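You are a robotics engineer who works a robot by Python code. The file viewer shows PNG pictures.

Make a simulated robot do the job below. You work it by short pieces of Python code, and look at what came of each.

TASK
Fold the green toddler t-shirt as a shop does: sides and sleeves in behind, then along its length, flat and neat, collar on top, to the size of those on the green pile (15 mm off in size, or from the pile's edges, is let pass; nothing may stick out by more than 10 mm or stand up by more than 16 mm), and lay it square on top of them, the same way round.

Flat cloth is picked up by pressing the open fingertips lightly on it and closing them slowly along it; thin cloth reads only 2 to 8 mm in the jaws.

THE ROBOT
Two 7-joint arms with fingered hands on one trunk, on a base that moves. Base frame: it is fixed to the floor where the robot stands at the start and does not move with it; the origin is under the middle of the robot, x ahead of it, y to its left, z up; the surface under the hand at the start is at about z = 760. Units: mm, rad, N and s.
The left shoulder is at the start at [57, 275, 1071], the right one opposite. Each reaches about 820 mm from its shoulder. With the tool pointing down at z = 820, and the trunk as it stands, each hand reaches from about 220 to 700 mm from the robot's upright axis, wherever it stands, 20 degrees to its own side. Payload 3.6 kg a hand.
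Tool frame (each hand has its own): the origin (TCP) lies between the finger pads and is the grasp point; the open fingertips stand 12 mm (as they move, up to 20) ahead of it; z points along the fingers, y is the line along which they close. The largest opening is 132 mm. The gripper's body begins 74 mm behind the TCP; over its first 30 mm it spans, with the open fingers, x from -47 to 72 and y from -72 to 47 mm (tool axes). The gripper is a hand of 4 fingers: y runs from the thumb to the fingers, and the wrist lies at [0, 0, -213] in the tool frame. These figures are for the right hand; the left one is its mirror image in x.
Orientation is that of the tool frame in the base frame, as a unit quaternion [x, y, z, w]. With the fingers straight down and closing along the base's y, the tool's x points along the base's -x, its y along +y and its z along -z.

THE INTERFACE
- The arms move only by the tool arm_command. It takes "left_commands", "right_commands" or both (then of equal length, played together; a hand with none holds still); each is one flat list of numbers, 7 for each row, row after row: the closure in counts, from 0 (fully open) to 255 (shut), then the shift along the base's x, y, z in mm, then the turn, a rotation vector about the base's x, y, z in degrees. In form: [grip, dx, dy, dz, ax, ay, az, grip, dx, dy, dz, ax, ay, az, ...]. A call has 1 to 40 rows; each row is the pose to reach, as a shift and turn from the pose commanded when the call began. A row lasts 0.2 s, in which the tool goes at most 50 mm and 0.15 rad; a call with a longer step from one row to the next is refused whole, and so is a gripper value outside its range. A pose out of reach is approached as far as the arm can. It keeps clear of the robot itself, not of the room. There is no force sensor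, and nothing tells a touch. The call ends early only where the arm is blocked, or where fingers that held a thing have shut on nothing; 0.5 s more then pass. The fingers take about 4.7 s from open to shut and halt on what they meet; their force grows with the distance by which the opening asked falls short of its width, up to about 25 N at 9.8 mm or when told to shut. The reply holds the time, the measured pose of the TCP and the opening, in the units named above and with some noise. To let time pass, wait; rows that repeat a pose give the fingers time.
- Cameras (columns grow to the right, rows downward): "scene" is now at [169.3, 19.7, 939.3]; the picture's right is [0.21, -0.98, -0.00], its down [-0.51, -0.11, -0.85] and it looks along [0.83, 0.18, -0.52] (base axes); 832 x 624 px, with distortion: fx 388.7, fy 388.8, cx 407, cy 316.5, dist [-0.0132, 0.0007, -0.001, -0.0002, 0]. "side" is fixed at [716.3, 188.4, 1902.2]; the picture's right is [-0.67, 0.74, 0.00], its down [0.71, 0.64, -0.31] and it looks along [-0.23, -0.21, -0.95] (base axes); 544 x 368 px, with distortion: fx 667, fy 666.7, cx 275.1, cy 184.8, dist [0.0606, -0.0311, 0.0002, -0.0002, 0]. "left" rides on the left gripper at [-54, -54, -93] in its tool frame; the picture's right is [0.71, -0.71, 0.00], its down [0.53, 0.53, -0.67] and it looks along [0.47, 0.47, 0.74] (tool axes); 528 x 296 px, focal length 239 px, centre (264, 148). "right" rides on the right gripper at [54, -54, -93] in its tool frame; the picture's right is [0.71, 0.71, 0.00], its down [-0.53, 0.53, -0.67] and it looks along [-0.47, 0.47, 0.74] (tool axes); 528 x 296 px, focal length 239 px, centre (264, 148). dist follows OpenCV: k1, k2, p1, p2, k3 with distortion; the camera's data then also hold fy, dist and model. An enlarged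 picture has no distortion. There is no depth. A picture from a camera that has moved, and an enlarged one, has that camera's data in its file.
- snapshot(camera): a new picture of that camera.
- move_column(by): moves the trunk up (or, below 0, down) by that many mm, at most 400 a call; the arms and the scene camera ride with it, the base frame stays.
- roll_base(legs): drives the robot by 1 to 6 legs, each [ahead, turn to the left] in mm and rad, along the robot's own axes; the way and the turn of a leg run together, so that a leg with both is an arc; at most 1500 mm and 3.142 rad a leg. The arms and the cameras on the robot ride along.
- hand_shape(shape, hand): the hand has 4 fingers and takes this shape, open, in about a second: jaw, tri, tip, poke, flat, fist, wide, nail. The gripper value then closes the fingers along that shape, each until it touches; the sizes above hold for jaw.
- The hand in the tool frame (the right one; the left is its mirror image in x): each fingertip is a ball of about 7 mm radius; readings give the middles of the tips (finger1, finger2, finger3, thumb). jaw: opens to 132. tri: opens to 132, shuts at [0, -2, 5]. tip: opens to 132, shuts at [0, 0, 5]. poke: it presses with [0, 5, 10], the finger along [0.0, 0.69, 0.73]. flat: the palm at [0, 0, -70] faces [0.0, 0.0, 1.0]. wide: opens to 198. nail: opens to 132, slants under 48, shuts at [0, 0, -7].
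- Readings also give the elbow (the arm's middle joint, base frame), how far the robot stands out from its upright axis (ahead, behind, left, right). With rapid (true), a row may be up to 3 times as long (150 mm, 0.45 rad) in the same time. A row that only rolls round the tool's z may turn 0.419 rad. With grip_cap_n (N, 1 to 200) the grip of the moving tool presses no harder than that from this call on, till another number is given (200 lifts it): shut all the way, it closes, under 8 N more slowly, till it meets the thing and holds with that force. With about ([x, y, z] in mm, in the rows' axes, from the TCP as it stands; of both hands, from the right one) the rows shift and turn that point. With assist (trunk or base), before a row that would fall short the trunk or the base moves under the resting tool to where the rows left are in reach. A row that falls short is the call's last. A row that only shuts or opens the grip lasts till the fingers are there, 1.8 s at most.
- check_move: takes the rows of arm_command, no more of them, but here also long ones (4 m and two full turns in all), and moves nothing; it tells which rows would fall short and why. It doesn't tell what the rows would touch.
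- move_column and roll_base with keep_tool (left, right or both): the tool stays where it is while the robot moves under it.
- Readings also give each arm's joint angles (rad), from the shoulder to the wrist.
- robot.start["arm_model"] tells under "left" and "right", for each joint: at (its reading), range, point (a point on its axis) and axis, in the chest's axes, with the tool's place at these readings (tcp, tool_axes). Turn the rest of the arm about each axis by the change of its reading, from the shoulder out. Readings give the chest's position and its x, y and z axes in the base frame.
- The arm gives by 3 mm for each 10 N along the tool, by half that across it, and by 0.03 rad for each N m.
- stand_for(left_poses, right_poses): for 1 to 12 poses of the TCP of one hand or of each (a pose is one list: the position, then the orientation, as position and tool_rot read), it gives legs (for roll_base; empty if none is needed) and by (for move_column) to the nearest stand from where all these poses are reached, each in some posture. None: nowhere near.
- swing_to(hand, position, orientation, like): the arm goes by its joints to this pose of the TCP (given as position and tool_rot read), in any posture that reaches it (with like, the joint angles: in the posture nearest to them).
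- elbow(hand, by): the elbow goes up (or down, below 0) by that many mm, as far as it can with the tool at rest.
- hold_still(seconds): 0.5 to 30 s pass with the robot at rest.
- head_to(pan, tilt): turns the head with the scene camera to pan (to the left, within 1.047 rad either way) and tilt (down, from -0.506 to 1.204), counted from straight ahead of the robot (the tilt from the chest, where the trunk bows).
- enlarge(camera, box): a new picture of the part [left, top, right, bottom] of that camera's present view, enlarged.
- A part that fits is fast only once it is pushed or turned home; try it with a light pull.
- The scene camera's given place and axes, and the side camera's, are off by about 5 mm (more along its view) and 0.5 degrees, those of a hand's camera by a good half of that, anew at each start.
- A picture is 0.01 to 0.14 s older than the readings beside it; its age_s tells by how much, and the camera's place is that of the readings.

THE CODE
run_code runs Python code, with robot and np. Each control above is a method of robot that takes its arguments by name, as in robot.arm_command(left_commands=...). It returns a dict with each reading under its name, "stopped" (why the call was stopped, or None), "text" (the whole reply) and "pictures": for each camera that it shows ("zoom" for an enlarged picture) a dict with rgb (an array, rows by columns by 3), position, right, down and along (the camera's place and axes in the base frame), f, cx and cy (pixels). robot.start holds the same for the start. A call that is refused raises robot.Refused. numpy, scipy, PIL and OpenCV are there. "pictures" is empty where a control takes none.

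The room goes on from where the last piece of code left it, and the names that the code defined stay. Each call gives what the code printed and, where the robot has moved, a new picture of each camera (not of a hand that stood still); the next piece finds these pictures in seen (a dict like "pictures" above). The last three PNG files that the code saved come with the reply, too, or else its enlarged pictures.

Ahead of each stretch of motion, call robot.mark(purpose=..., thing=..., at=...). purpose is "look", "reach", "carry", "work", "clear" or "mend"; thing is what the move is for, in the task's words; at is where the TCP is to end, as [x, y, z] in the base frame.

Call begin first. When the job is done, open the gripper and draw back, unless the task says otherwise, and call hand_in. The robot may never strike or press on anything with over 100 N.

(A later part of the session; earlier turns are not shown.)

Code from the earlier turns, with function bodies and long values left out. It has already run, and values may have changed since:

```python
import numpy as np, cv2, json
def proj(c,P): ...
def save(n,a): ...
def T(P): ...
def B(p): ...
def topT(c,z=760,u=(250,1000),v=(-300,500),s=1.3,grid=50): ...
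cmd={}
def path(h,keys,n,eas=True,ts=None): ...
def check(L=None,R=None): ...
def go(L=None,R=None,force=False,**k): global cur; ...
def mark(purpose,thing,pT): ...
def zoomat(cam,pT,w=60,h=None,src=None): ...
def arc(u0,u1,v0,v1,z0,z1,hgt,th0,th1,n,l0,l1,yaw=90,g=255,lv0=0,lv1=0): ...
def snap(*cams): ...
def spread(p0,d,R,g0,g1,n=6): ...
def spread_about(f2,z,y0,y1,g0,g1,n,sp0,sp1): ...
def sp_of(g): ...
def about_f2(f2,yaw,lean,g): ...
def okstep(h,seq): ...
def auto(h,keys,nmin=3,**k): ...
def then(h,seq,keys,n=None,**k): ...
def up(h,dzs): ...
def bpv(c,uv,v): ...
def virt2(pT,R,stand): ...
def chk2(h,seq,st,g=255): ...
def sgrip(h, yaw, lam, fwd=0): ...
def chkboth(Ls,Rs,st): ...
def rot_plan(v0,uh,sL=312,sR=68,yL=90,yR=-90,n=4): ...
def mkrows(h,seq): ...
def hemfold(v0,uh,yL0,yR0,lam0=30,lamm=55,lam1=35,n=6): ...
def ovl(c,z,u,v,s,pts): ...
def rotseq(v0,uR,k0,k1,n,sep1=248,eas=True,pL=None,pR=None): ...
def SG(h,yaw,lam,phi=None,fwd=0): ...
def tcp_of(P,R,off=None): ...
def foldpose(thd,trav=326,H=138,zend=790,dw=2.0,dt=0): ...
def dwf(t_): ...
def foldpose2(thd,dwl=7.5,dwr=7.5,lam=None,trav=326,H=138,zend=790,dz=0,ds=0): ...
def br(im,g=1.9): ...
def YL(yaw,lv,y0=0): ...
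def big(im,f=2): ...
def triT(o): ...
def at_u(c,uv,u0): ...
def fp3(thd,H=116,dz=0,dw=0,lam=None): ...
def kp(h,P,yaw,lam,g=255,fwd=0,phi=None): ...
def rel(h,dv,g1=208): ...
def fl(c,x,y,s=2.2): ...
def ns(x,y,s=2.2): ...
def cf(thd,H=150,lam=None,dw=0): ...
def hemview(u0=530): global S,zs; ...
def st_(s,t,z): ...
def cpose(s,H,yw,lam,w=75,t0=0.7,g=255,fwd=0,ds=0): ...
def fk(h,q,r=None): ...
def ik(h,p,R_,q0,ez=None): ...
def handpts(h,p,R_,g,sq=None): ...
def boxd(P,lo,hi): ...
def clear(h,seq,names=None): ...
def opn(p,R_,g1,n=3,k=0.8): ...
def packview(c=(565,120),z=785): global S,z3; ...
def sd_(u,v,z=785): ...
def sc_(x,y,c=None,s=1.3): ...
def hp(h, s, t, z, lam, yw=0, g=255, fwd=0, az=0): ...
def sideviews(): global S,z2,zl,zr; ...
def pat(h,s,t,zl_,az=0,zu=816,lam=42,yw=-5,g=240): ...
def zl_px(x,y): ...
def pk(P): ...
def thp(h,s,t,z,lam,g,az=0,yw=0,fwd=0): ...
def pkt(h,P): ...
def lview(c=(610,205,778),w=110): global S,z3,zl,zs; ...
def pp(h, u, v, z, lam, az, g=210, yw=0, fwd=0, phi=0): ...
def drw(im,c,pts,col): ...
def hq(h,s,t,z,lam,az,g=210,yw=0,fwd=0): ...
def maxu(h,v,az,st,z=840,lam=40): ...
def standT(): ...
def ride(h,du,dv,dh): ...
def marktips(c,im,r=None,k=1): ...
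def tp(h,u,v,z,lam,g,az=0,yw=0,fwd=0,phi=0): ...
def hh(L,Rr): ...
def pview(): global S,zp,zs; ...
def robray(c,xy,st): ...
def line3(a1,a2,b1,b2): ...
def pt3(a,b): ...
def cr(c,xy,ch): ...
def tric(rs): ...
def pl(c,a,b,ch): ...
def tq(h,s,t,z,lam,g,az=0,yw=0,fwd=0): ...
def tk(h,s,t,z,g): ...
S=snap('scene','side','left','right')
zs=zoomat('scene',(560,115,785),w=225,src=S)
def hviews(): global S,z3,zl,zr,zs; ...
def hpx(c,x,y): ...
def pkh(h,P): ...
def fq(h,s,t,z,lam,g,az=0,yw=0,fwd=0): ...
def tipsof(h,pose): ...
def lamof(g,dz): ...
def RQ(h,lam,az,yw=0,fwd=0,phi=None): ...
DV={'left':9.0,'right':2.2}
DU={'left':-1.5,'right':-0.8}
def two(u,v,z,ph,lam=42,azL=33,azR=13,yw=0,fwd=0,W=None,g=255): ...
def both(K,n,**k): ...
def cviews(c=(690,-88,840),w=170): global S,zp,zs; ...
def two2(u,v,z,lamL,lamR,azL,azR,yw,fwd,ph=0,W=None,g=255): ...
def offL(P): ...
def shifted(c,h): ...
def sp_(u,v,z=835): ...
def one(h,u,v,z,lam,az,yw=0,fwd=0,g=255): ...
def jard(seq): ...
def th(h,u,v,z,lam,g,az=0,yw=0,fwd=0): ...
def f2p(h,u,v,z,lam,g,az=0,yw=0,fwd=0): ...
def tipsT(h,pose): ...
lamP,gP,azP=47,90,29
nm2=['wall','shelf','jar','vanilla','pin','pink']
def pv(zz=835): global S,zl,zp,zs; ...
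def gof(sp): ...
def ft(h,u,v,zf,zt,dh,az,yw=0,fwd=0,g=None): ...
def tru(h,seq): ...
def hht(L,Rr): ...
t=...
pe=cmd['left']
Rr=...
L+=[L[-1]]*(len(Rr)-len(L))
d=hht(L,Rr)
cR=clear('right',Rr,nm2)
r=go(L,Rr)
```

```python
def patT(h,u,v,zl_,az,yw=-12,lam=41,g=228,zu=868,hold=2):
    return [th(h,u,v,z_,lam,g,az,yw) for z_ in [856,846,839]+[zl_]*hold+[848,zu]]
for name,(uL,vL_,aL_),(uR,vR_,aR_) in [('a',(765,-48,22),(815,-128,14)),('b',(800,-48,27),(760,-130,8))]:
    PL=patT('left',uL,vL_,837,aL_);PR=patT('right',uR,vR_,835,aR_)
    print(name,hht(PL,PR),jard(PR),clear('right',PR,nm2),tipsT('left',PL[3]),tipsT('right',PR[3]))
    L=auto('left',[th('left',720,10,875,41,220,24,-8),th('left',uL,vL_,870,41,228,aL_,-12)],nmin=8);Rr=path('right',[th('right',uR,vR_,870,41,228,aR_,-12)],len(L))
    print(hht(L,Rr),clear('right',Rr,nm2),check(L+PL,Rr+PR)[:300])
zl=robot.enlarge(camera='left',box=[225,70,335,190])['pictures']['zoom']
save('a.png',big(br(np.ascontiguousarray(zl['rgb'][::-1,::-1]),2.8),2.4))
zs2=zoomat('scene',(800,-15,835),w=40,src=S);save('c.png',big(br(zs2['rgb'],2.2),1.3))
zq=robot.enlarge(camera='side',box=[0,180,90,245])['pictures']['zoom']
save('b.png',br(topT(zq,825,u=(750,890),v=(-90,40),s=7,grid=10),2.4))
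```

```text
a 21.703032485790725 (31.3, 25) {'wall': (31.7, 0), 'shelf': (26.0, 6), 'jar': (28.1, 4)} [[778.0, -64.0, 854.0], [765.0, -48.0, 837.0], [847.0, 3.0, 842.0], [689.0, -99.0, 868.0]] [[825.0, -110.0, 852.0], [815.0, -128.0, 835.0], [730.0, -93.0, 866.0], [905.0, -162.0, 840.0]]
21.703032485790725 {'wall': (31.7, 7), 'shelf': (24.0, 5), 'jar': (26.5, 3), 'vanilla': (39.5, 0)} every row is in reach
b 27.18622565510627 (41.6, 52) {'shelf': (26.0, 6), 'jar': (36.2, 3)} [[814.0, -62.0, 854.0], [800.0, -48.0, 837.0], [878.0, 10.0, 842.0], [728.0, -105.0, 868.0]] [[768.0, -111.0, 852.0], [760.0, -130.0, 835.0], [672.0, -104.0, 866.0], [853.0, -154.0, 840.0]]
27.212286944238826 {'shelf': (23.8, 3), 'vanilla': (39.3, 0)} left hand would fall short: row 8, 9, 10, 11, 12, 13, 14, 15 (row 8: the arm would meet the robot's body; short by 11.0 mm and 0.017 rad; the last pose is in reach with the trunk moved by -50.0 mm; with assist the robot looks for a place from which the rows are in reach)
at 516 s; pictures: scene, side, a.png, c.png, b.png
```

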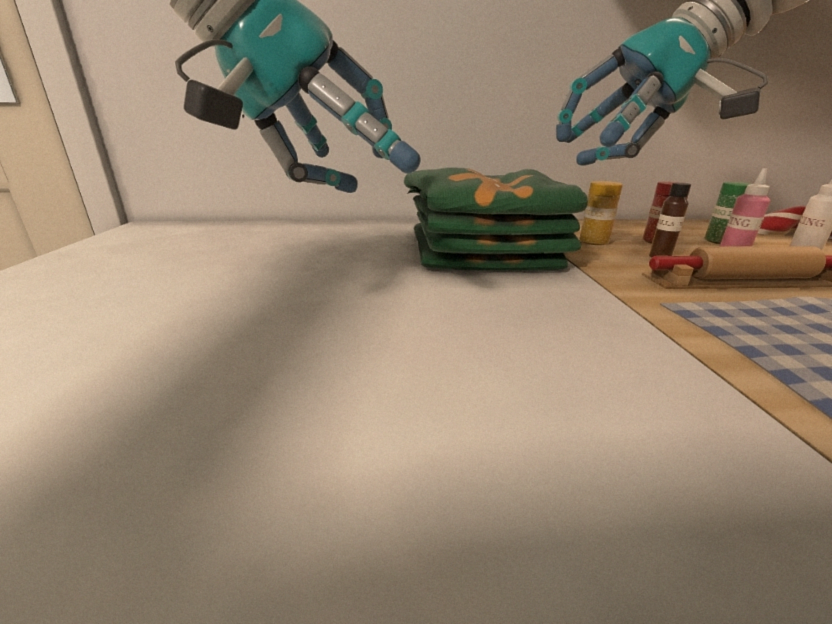

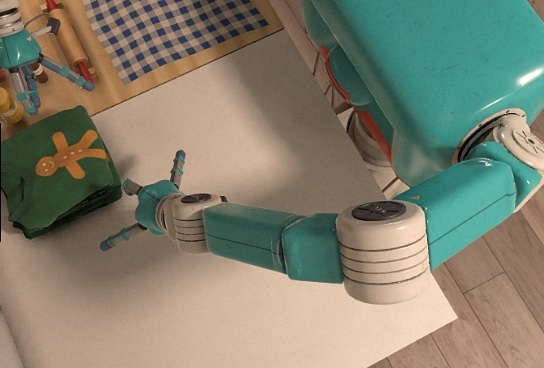

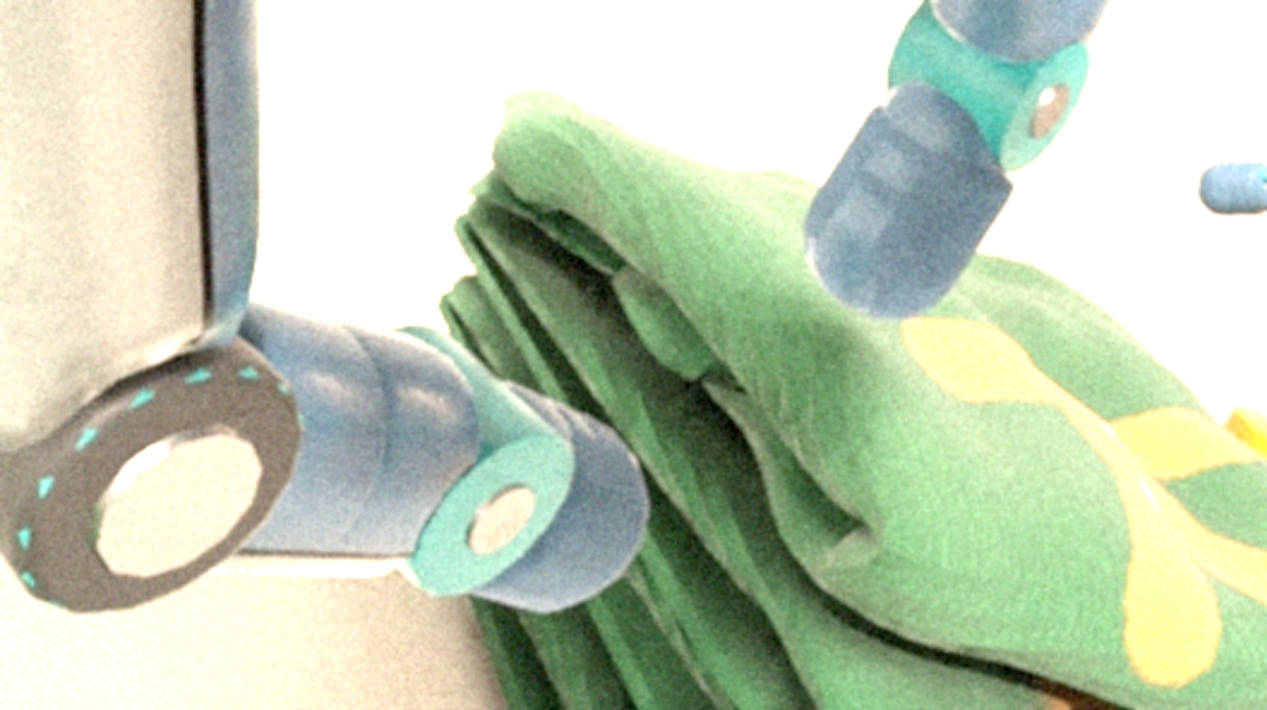

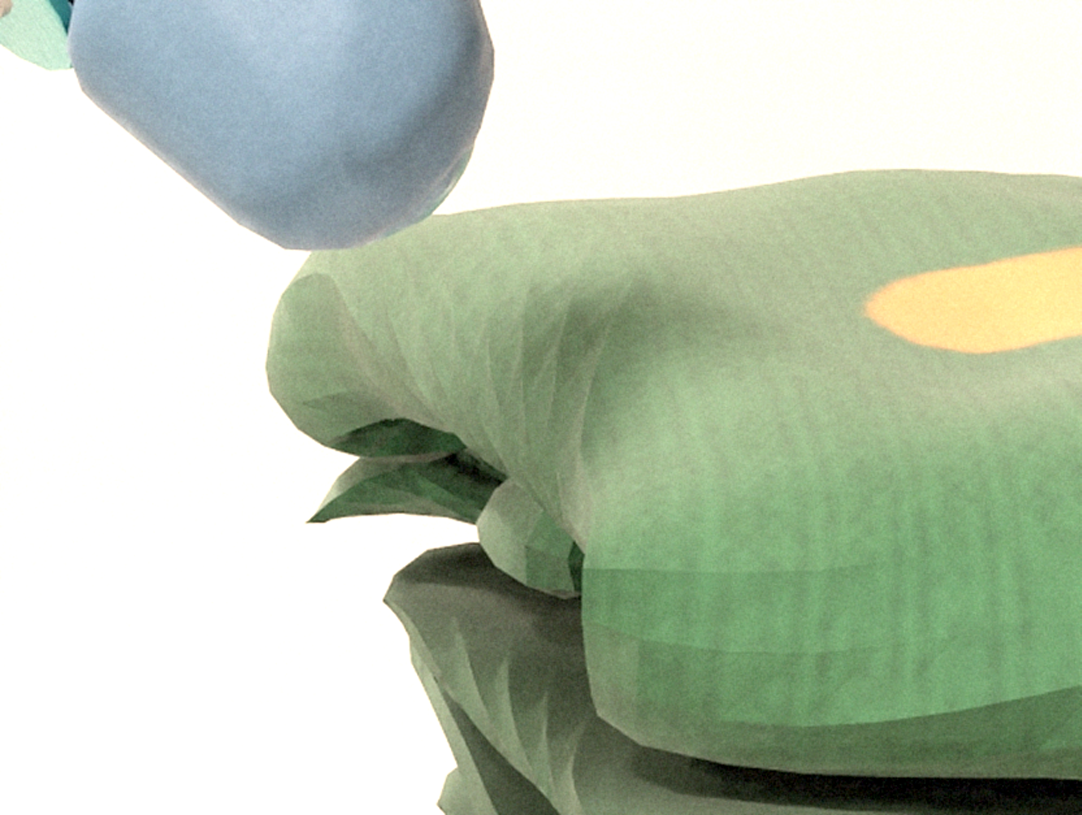

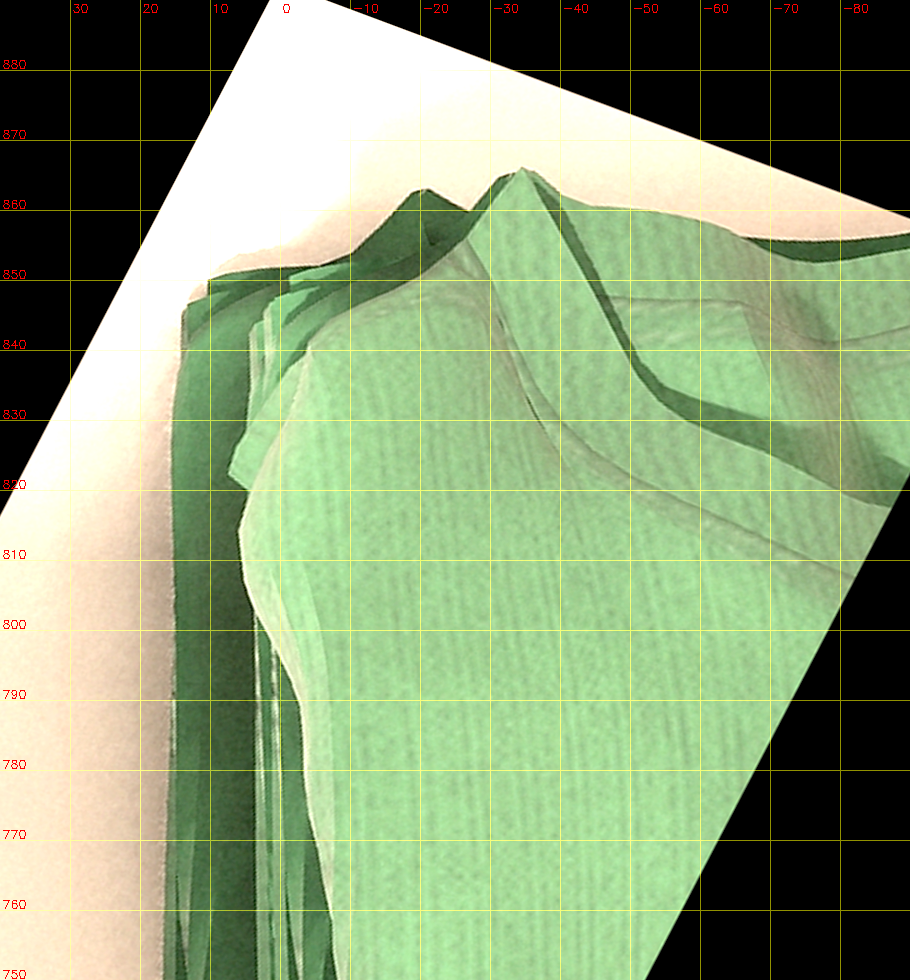

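```python
pv(840)
```

```text
at 516 s; pictures: c.png, b.png, a.png
```

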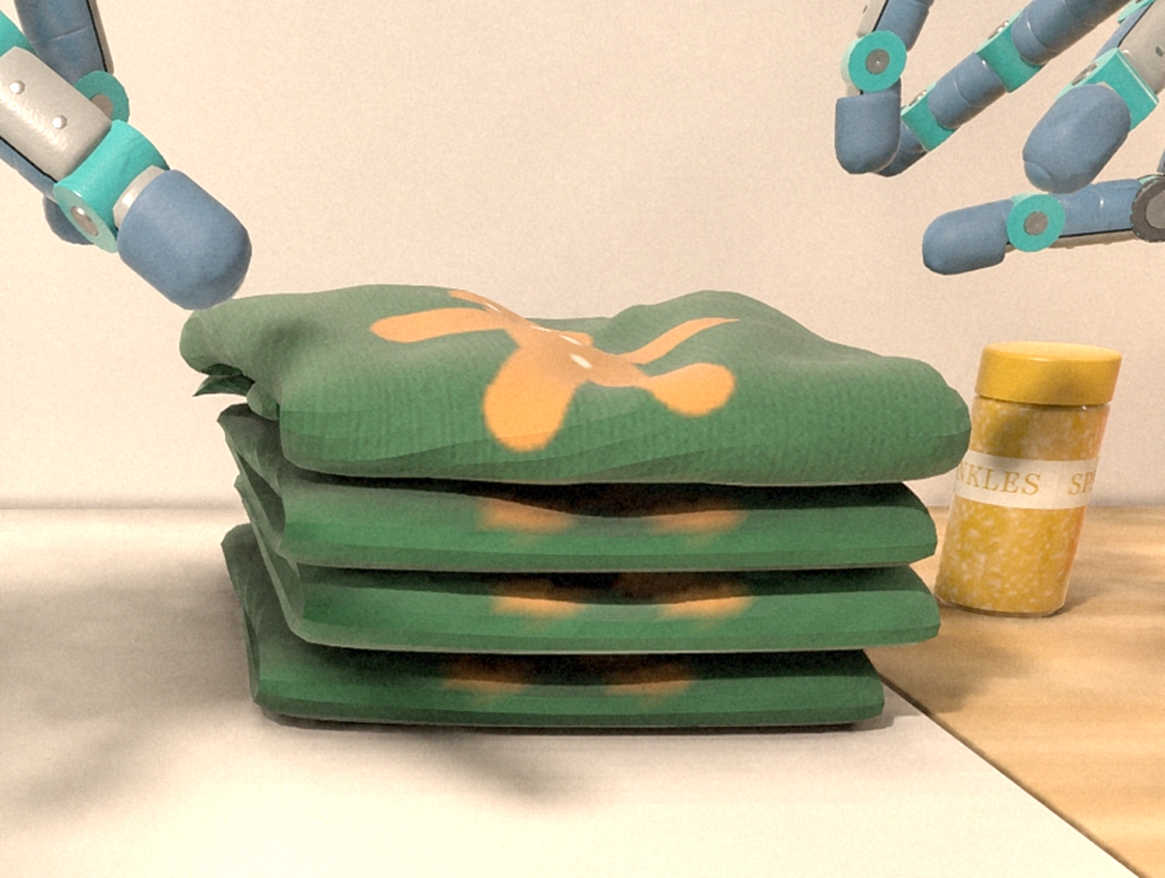

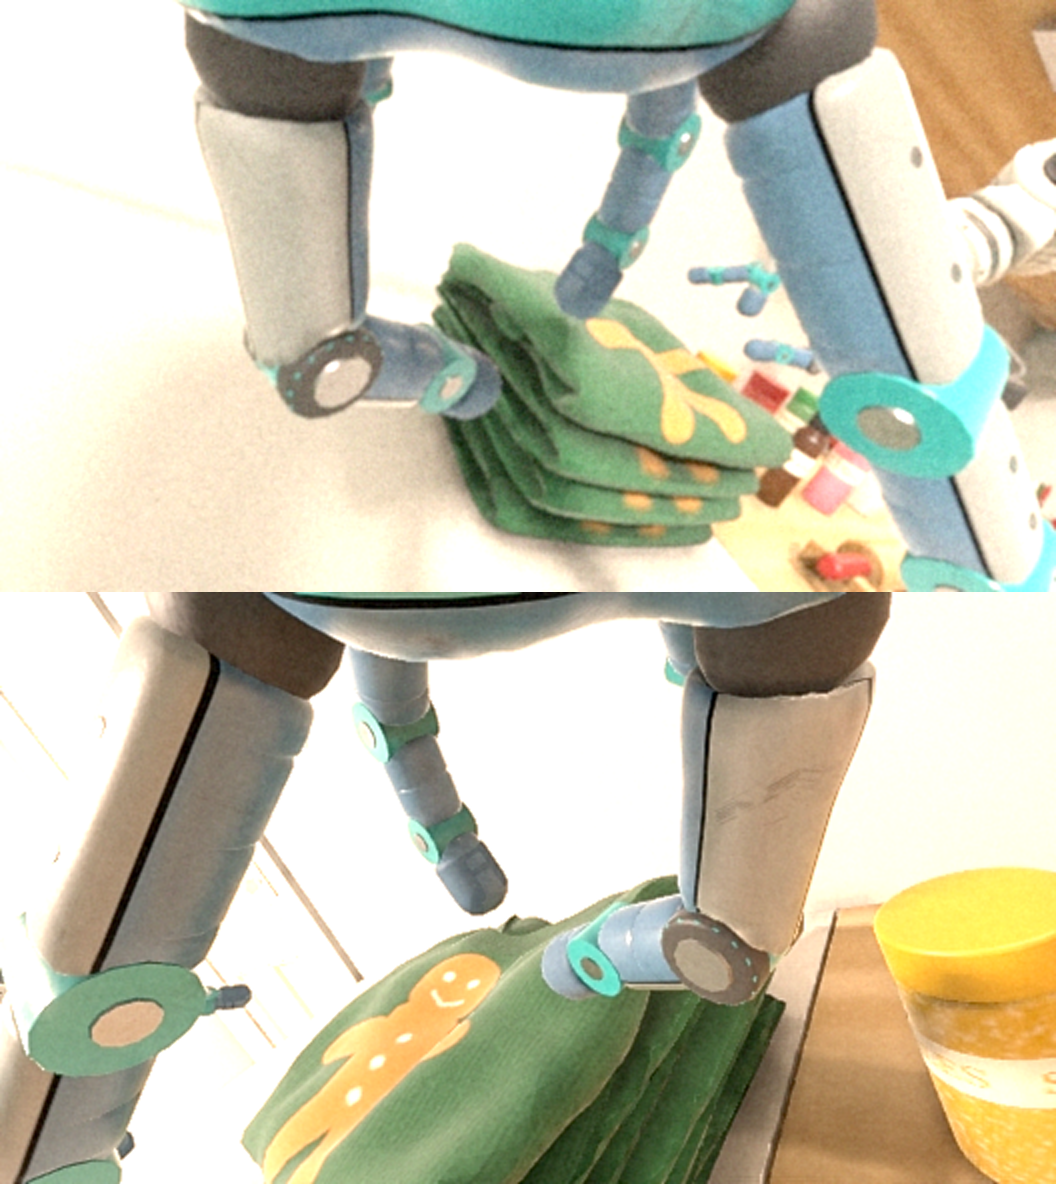

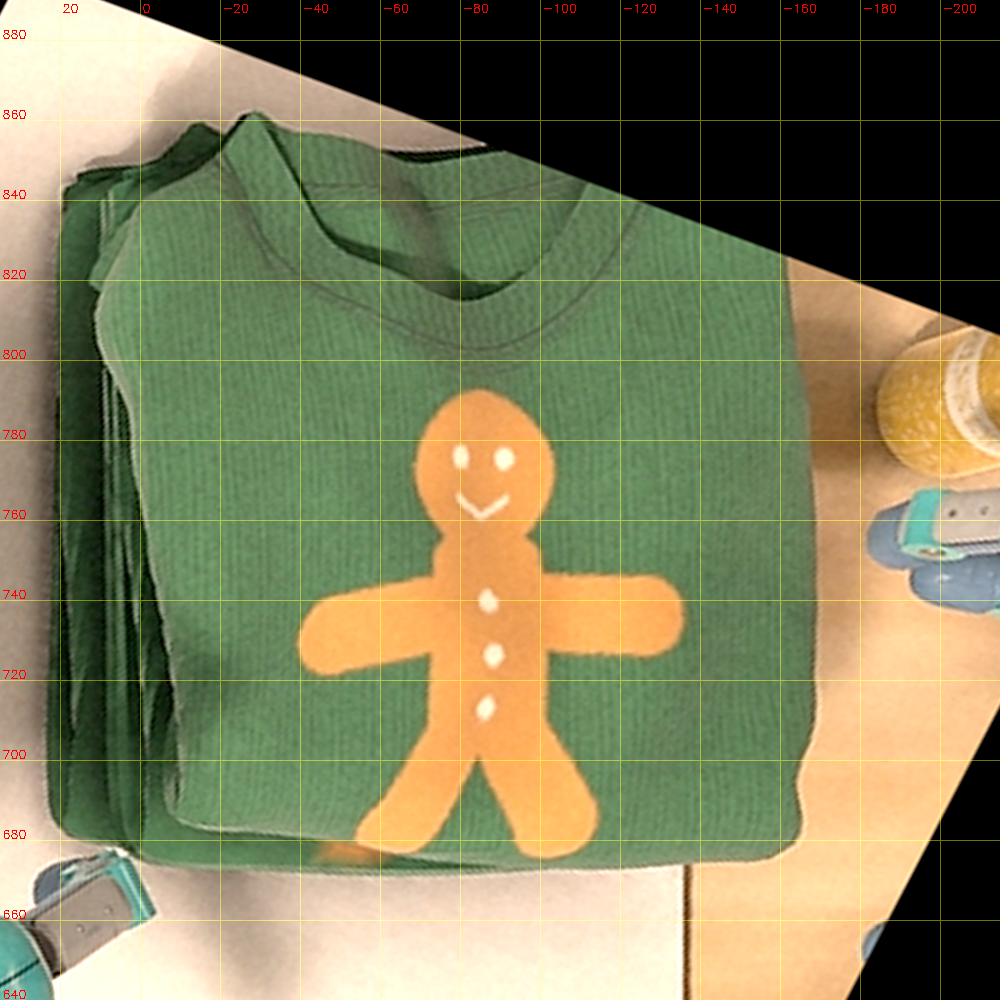

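```python
nm2=['wall','shelf','jar','vanilla','pin','pink']
PL=patT('left',765,-48,837,22); PR=patT('right',815,-128,835,14)
L=auto('left',[th('left',720,10,875,41,220,24,-8),th('left',765,-48,870,41,228,22,-12)],nmin=8)
Rr=path('right',[th('right',815,-128,870,41,228,14,-12)],len(L))
print(len(L),hht(L+PL,Rr+PR),clear('left',L+PL,nm2),clear('right',Rr+PR,nm2),jard(Rr+PR),check(L+PL,Rr+PR))
print(okstep('left',L+PL),okstep('right',Rr+PR))
for h,s in (('left',PL[3]),('right',PR[3])):
    print(h,tipsT(h,*s) if True else '')
```

```text
8 21.703032485790725 {} {'wall': (31.7, 7), 'shelf': (24.0, 5), 'jar': (26.5, 3), 'vanilla': (39.5, 0)} (31.3, 25) every row is in reach
True True
Traceback (most recent call last):
  File "code256", line 8, in <module>
    print(h,tipsT(h,*s) if True else '')
            ~~~~~^^^^^^
TypeError: tipsT() takes 2 positional arguments but 4 were given
at 516 s; pictures: scene, side
```

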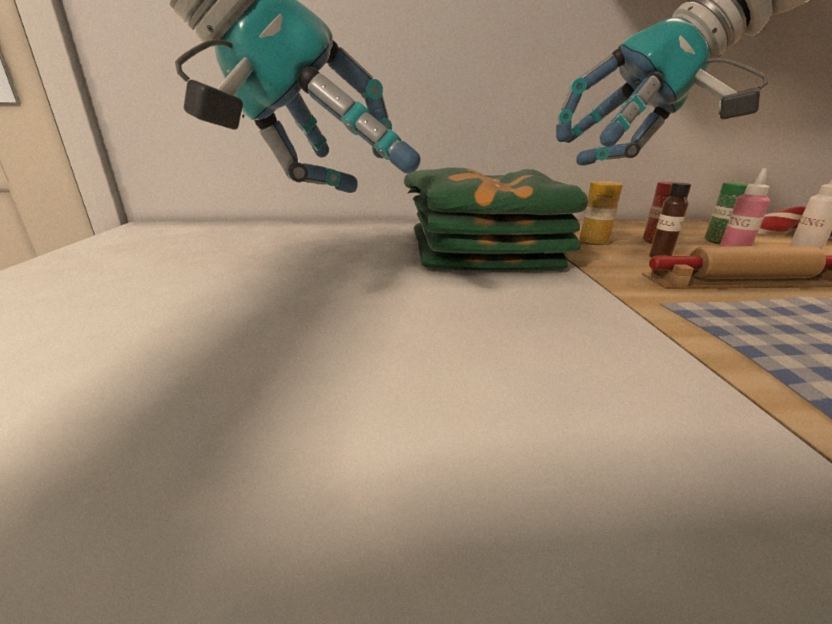

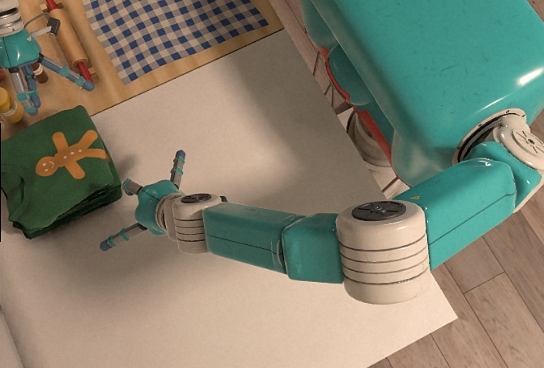

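```python
for h,s in (('left',PL[3]),('right',PR[3])):
    print(h,tipsT(h,s))
mark('work','green toddler t-shirt',PL[3][0])
r=go(L+PL,Rr+PR)
pv(840)
```

```text
left [[778.0, -64.0, 854.0], [765.0, -48.0, 837.0], [847.0, 3.0, 842.0], [689.0, -99.0, 868.0]]
right [[825.0, -110.0, 852.0], [815.0, -128.0, 835.0], [730.0, -93.0, 866.0], [905.0, -162.0, 840.0]]
stopped: None t 519.5
left tcp [771.67 -62.28 879.8 ] err [ 0.1  -0.48 -0.4 ] rot err 0.004 gap 13.7 
   f2 [779.74 -73.16 885.26] th [766.14 -57.7  866.21] tool [0.2, 13.9, 4.5] [-0.3, -14.1, 6.1] 
   q [2.079, 0.192, -2.267, 0.716, 0.051, 0.726, 2.463] elbow [ 472.8   212.21 1103.1 ]
right tcp [ 820.83 -123.78  879.4 ] err [ 0.97  0.74 -0.8 ] rot err 0.007 gap 13.3 
   f2 [ 826.72 -111.68  884.85] th [ 816.49 -128.92  865.31] tool [-0.2, 13.8, 4.5] [0.1, -14.1, 6.7] 
   q [1.63, 0.579, -1.18, 0.45, 2.164, -1.34, -0.984] elbow [ 501.9  -292.59 1027.1 ]
at 519 s; pictures: scene, right, left, side, c.png, b.png, a.png
```

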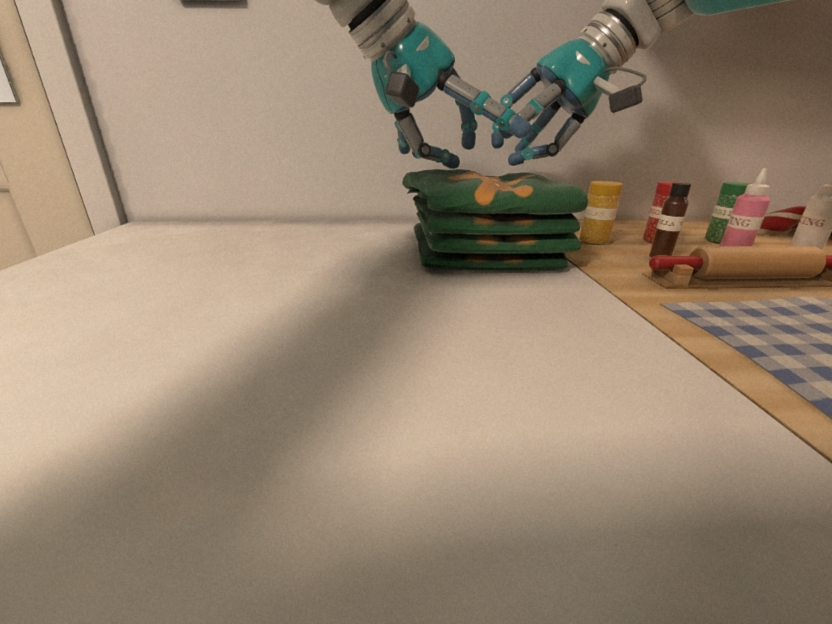

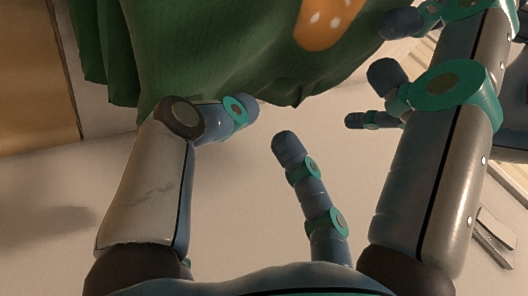

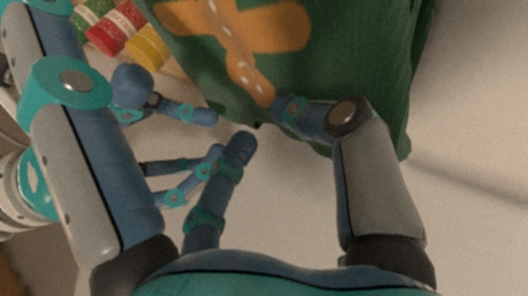

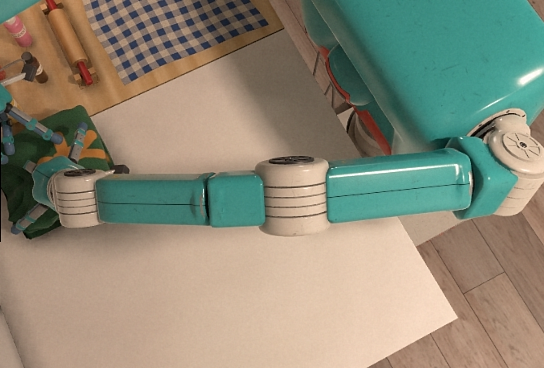

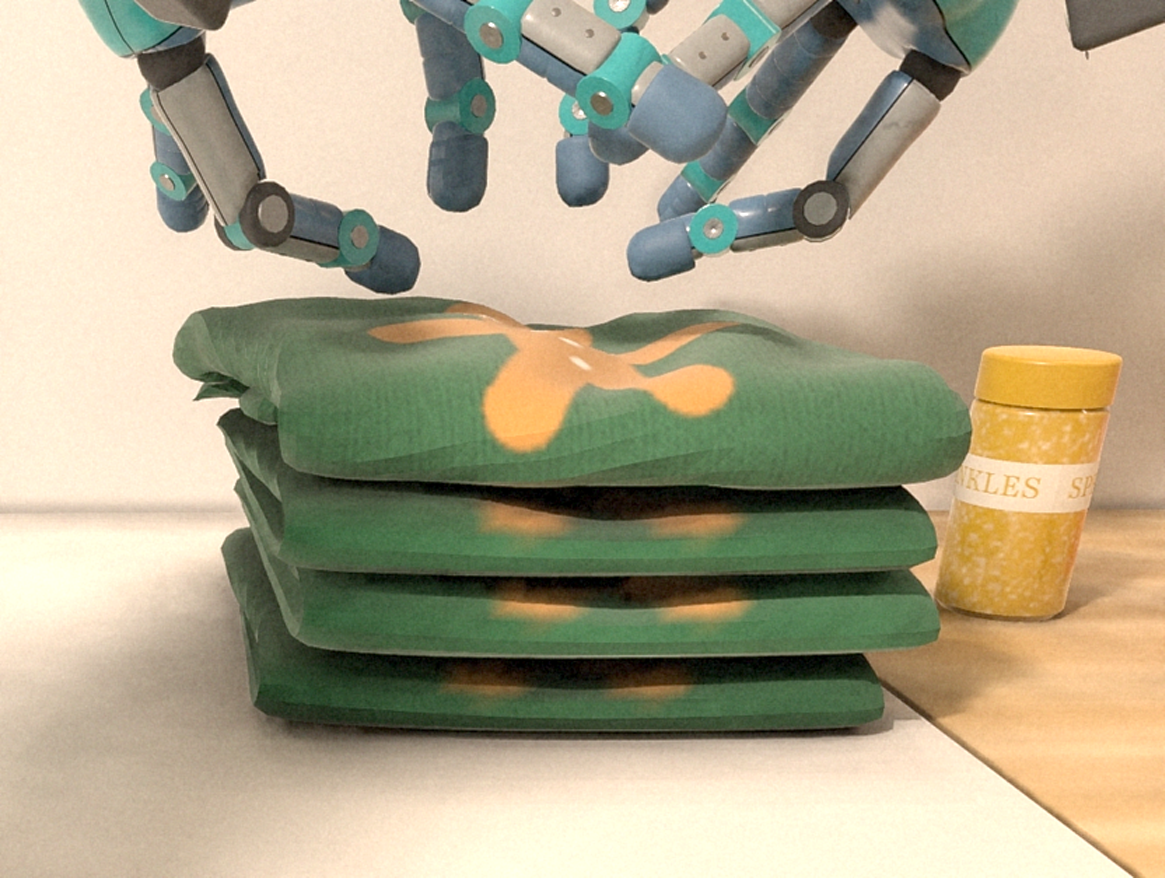

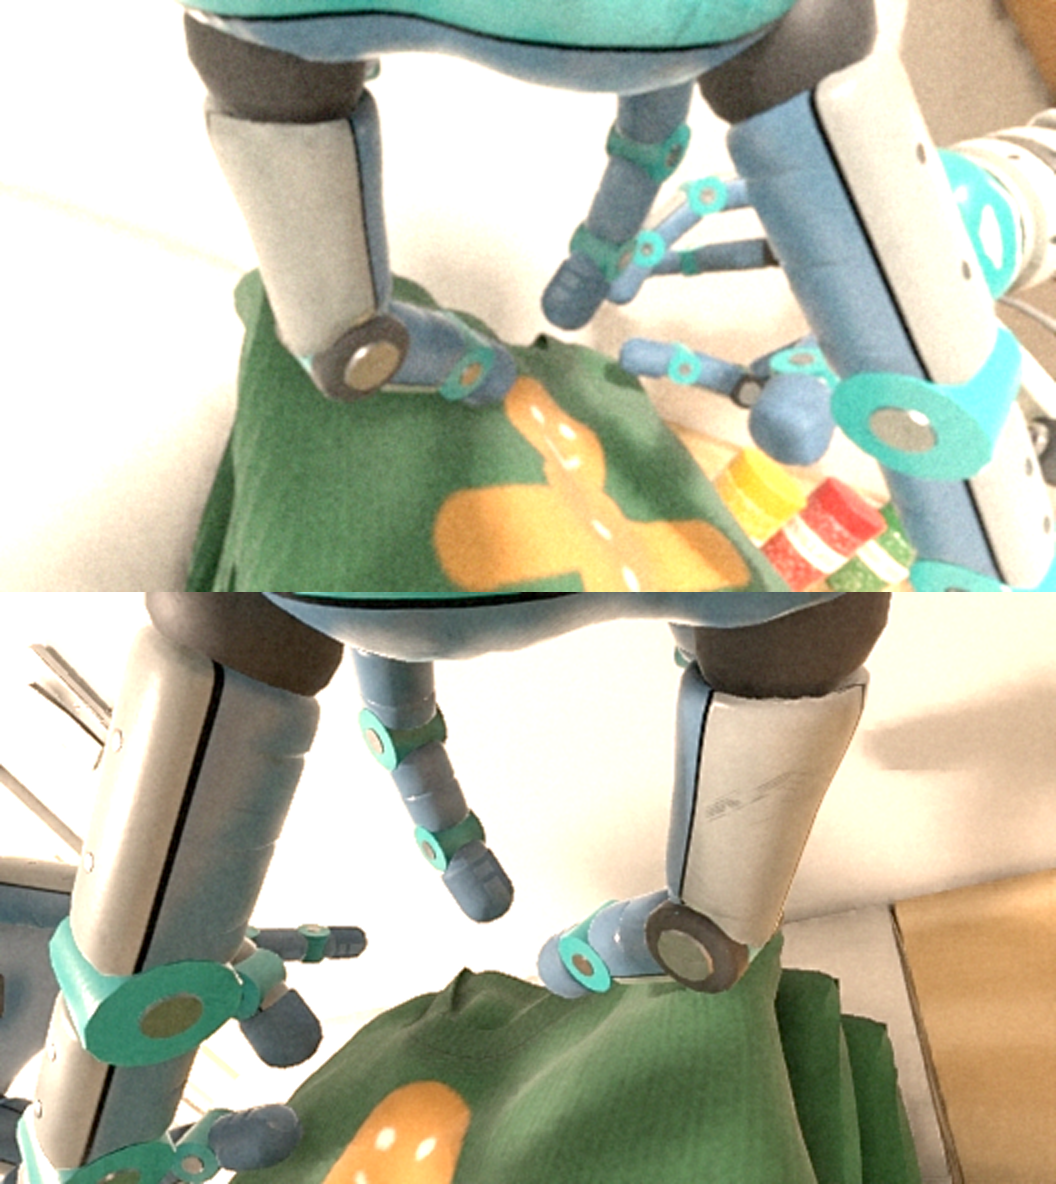

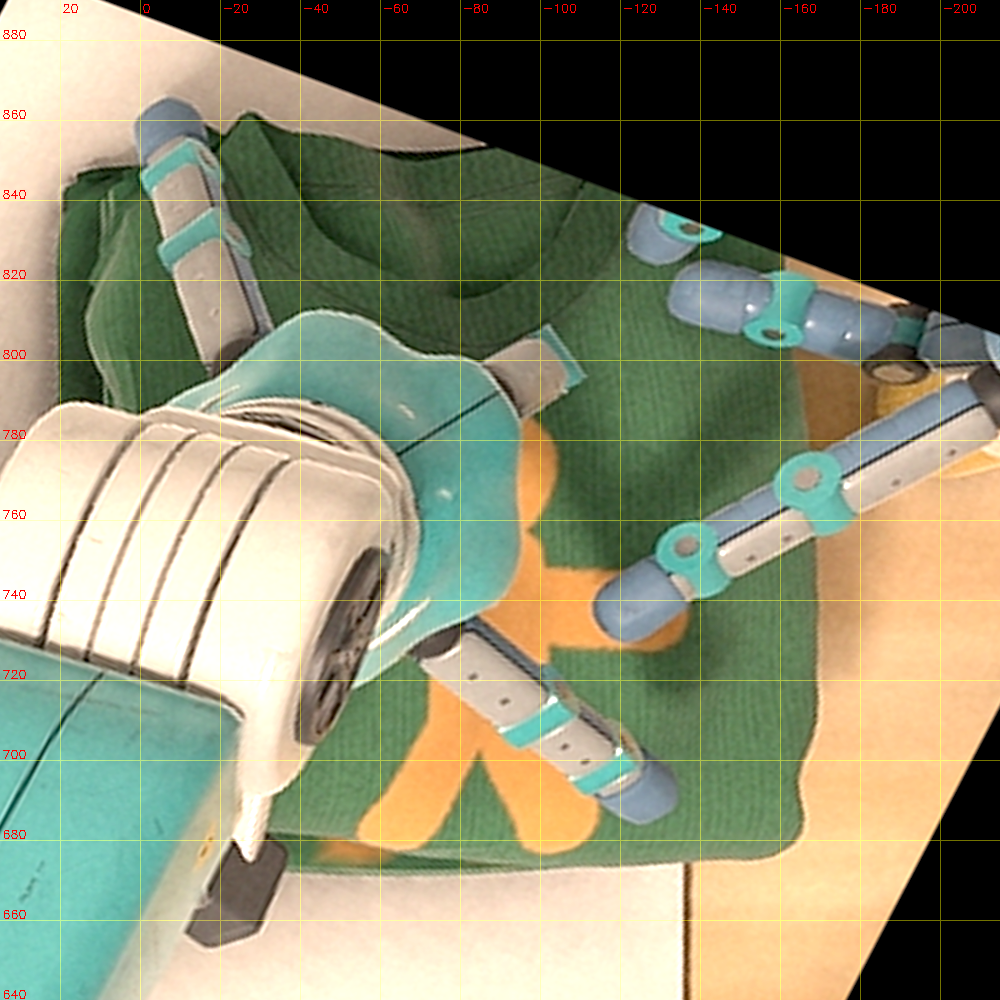

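```python
im=zs['rgb'].astype(float)
g=(im[...,1]>im[...,0]*1.05)&(im[...,1]>im[...,2]*1.12)
def sil(zs,cols):
    im=cv2.GaussianBlur(zs['rgb'],(0,0),1.0).astype(float)
    g=((im[...,1]>im[...,0]*1.04)&(im[...,1]>im[...,2]*1.15))|((im[...,0]>im[...,2]*1.9)&(im[...,0]>im[...,1]*1.3))
    out=[]
    for c in cols:
        col=g[:,c]; rr=[r for r in range(150,420) if col[r:r+12].all()]
        out.append((c,rr[0] if rr else None))
    return out
for c,r_ in sil(zs,range(125,700,25)):
    if r_: print(c,r_,[np.round(at_u(zs,(c,r_),u_)[1:],0).tolist() for u_ in (700,740,770,800,830)])
```

```text
150 222 [[6.0, 859.0], [4.0, 855.0], [3.0, 852.0], [1.0, 850.0], [-0.0, 847.0]]
175 219 [[-2.0, 860.0], [-5.0, 856.0], [-7.0, 854.0], [-9.0, 851.0], [-11.0, 848.0]]
200 216 [[-10.0, 861.0], [-14.0, 857.0], [-16.0, 855.0], [-19.0, 852.0], [-21.0, 849.0]]
225 214 [[-18.0, 862.0], [-22.0, 858.0], [-25.0, 855.0], [-29.0, 852.0], [-32.0, 850.0]]
250 163 [[-25.0, 877.0], [-30.0, 874.0], [-34.0, 873.0], [-38.0, 871.0], [-41.0, 870.0]]
275 215 [[-34.0, 861.0], [-40.0, 858.0], [-44.0, 855.0], [-49.0, 852.0], [-53.0, 849.0]]
300 214 [[-42.0, 861.0], [-49.0, 858.0], [-54.0, 855.0], [-59.0, 852.0], [-64.0, 850.0]]
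325 242 [[-51.0, 853.0], [-58.0, 848.0], [-64.0, 845.0], [-69.0, 842.0], [-75.0, 838.0]]
350 241 [[-59.0, 853.0], [-67.0, 849.0], [-73.0, 845.0], [-80.0, 842.0], [-86.0, 839.0]]
375 233 [[-67.0, 856.0], [-76.0, 851.0], [-83.0, 848.0], [-89.0, 845.0], [-96.0, 842.0]]
400 236 [[-75.0, 855.0], [-85.0, 850.0], [-92.0, 847.0], [-100.0, 844.0], [-107.0, 841.0]]
425 234 [[-83.0, 855.0], [-94.0, 851.0], [-102.0, 848.0], [-110.0, 845.0], [-118.0, 841.0]]
450 226 [[-91.0, 858.0], [-102.0, 854.0], [-111.0, 851.0], [-120.0, 848.0], [-128.0, 845.0]]
475 225 [[-99.0, 858.0], [-111.0, 854.0], [-121.0, 851.0], [-130.0, 848.0], [-139.0, 845.0]]
500 243 [[-108.0, 852.0], [-121.0, 848.0], [-131.0, 844.0], [-141.0, 841.0], [-151.0, 838.0]]
525 234 [[-116.0, 855.0], [-130.0, 851.0], [-140.0, 848.0], [-151.0, 844.0], [-161.0, 841.0]]
550 238 [[-124.0, 854.0], [-139.0, 850.0], [-150.0, 846.0], [-161.0, 843.0], [-172.0, 840.0]]
575 255 [[-133.0, 849.0], [-149.0, 844.0], [-161.0, 840.0], [-172.0, 836.0], [-184.0, 833.0]]
600 261 [[-142.0, 847.0], [-158.0, 842.0], [-171.0, 838.0], [-183.0, 834.0], [-196.0, 830.0]]
625 259 [[-150.0, 847.0], [-167.0, 842.0], [-180.0, 838.0], [-193.0, 835.0], [-206.0, 831.0]]
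650 259 [[-158.0, 847.0], [-177.0, 842.0], [-190.0, 838.0], [-204.0, 835.0], [-217.0, 831.0]]
675 275 [[-168.0, 842.0], [-187.0, 837.0], [-201.0, 832.0], [-215.0, 828.0], [-230.0, 824.0]]
at 519 s; pictures: none, as the robot has not moved
```

```python
for k in ('left','right','scene'): print(k,np.round(T(S[k]['position']),0))
zr=zoomat('right',(790,-40,850),w=110,src=S)
zl=zoomat('left',(780,-20,848),w=130,src=S)
def grid_on(c,pts,flip=True,s=1.8,gain=2.3):
    im=br(c['rgb'],gain).copy()
    H,W=im.shape[:2]
    if flip: im=np.ascontiguousarray(im[::-1,::-1])
    im=np.ascontiguousarray(big(im,s))
    for p,lab,colr in pts:
        x,y=proj(c,B(p))
        if flip: x,y=W-1-x,H-1-y
        cv2.circle(im,(int(x*s),int(y*s)),3,colr,-1)
        if lab: cv2.putText(im,lab,(int(x*s)+4,int(y*s)-4),cv2.FONT_HERSHEY_SIMPLEX,0.4,colr,1)
    return im
pts=[((u,v,855),f'{u},{v}',(255,0,0) if v==-20 else (0,0,255)) for u in range(720,860,20) for v in (-20,-50)]
save('a.png',grid_on(zr,pts,s=2)); save('b.png',grid_on(zl,pts,s=2))
```

```text
left [676.  -3. 924.]
right [ 739. -200.  922.]
scene [297.  24. 898.]
at 519 s; pictures: a.png, b.png
```

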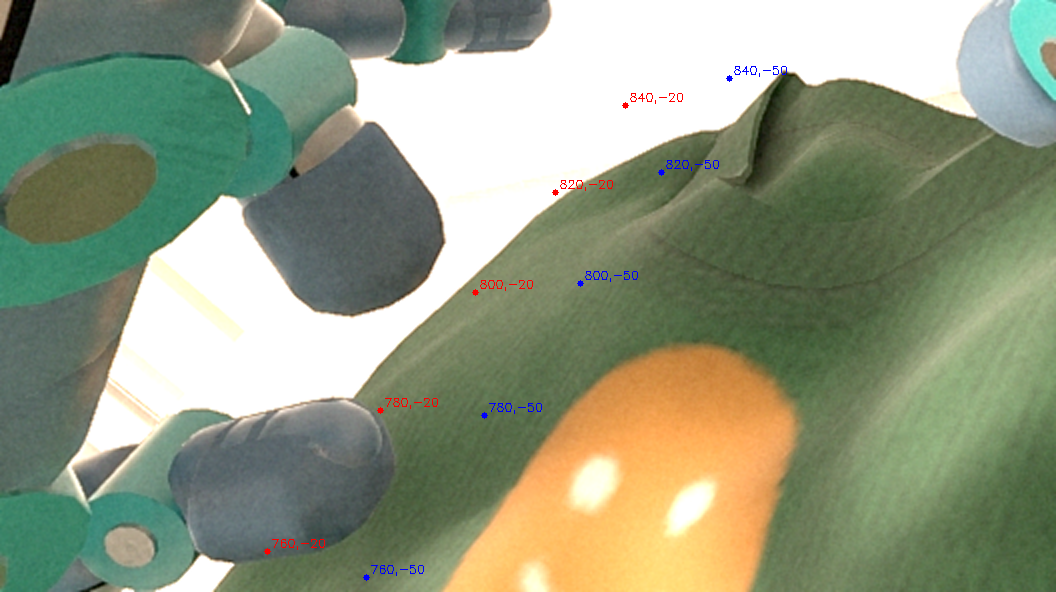

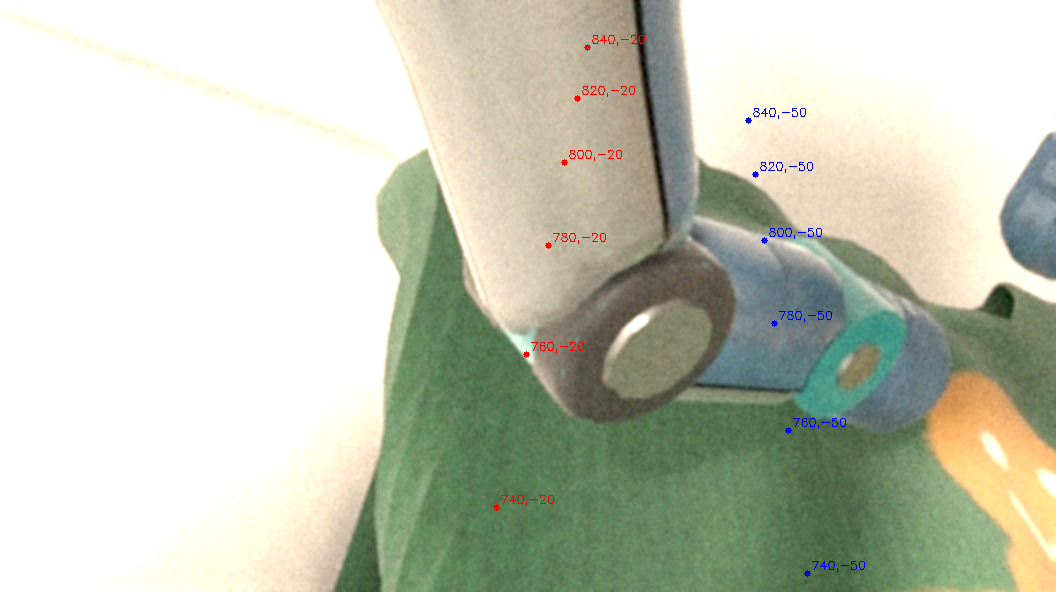

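```python
print(np.round(at_u(zs,(174/1.4,345/1.4),810),1),np.round(at_u(zs,(193/1.4,397/1.4),822),1),np.round(at_u(zs,(218/1.4,420/1.4),845),1),np.round(at_u(zs,(236/1.4,482/1.4),845),1),np.round(at_u(zs,(221/1.4,542/1.4),845),1))
L=auto('left',[th('left',795,-5,872,40,212,28,-16),th('left',810,16,864,40,205,30,-18),th('left',810,16,850,40,205,30,-18)],nmin=7)
Rr=path('right',[th('right',806,-122,864,41,228,14,-12),th('right',804,-120,842,41,228,14,-12)],len(L))
L2=[th('left',810,v,z,40,g,30,-18) for v,z,g in [(15,843,208),(13,838,213),(10,834,219),(7,832,225),(4,831,230),(2,831,232)]]
R2=[th('right',804,v,z,41,228,14,-12) for v,z in [(-120,840),(-121,840),(-123.5,840),(-126,840),(-128.5,840),(-130,840)]]
print(len(L),hht(L+L2,Rr+R2),clear('left',L+L2,nm2),clear('right',Rr+R2,nm2),jard(Rr+R2),check(L+L2,Rr+R2))
for s in (L[-1],L2[0],L2[2],L2[-1]): print(tipsT('left',s))
for s in (R2[0],R2[-1]): print(tipsT('right',s))
print([tipsT('left',s)[1] for s in L])
```

```text
[810.   11.4 839.2] [822.    5.4 822.8] [845.   -3.4 812.4] [845.   -9.4 792.9] [845.   -4.6 773.6]
7 1.0278671118683596 {} {'wall': (34.7, 0), 'shelf': (26.6, 0), 'jar': (28.3, 12)} (33.2, 25) every row is in reach
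[[835.0, -2.0, 873.0], [810.0, 16.0, 850.0], [883.0, 81.0, 853.0], [753.0, -52.0, 890.0]]
[[834.0, -2.0, 865.0], [810.0, 15.0, 843.0], [883.0, 80.0, 845.0], [752.0, -53.0, 883.0]]
[[830.0, -4.0, 853.0], [810.0, 10.0, 834.0], [881.0, 76.0, 835.0], [750.0, -56.0, 872.0]]
[[826.0, -9.0, 846.0], [810.0, 2.0, 831.0], [879.0, 70.0, 829.0], [748.0, -63.0, 867.0]]
[[814.0, -102.0, 857.0], [804.0, -120.0, 840.0], [719.0, -85.0, 871.0], [894.0, -154.0, 845.0]]
[[814.0, -112.0, 857.0], [804.0, -130.0, 840.0], [719.0, -95.0, 871.0], [894.0, -164.0, 845.0]]
[[769.0, -42.0, 870.0], [776.0, -32.0, 872.0], [785.0, -19.0, 873.0], [794.0, -6.0, 872.0], [806.0, 10.0, 869.0], [810.0, 16.0, 862.0], [810.0, 16.0, 850.0]]
at 519 s; pictures: scene, side
```

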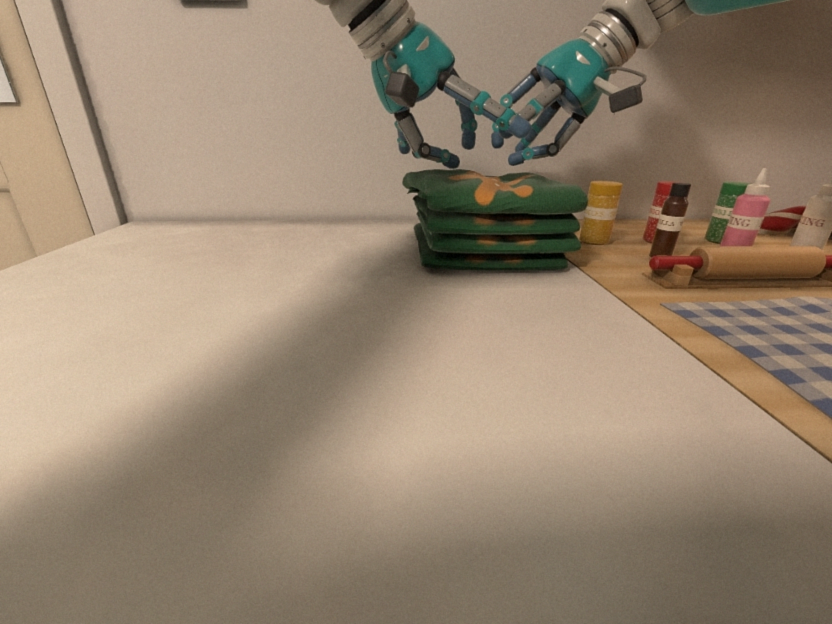

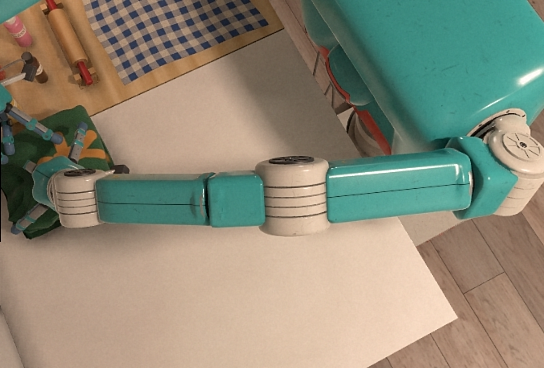

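```python
best=None
for via in [[(770,-5,872,23,-13),(796,18,868,28,-16)],[(768,0,872,22,-12),(796,22,868,27,-16)]]:
    keys=[th('left',u,v,z,40,g,az,yw) for (u,v,z,az,yw),g in zip(via,(218,208))]+[th('left',810,17,860,40,205,30,-18),th('left',810,16,850,40,205,30,-18)]
    L=auto('left',keys,nmin=8)
    Rr=path('right',[th('right',810,-128,866,41,228,12,-12),th('right',804,-124,856,41,228,10,-12),th('right',804,-122,842,41,228,10,-12)],len(L))
    R2=[th('right',804,v,z,41,228,10,-12) for v,z in [(-122,840),(-123,840),(-125.5,840),(-128,840),(-130.5,840),(-132,840)]]
    print(len(L),[round(hht([a],[b])) for a,b in zip(L+L2,Rr+R2)],clear('left',L+L2,nm2),clear('right',Rr+R2,nm2),jard(Rr+R2),check(L+L2,Rr+R2))
```

```text
8 [23, 25, 29, 31, 37, 41, 44, 41, 39, 37, 36, 36, 35, 35] {} {'wall': (32.9, 0), 'shelf': (26.3, 0), 'jar': (25.5, 13)} (29.5, 25) every row is in reach
8 [24, 29, 37, 38, 42, 44, 45, 41, 39, 37, 36, 36, 35, 35] {} {'wall': (32.9, 0), 'shelf': (26.3, 0), 'jar': (25.5, 13)} (29.5, 25) every row is in reach
at 519 s; pictures: scene, side
```

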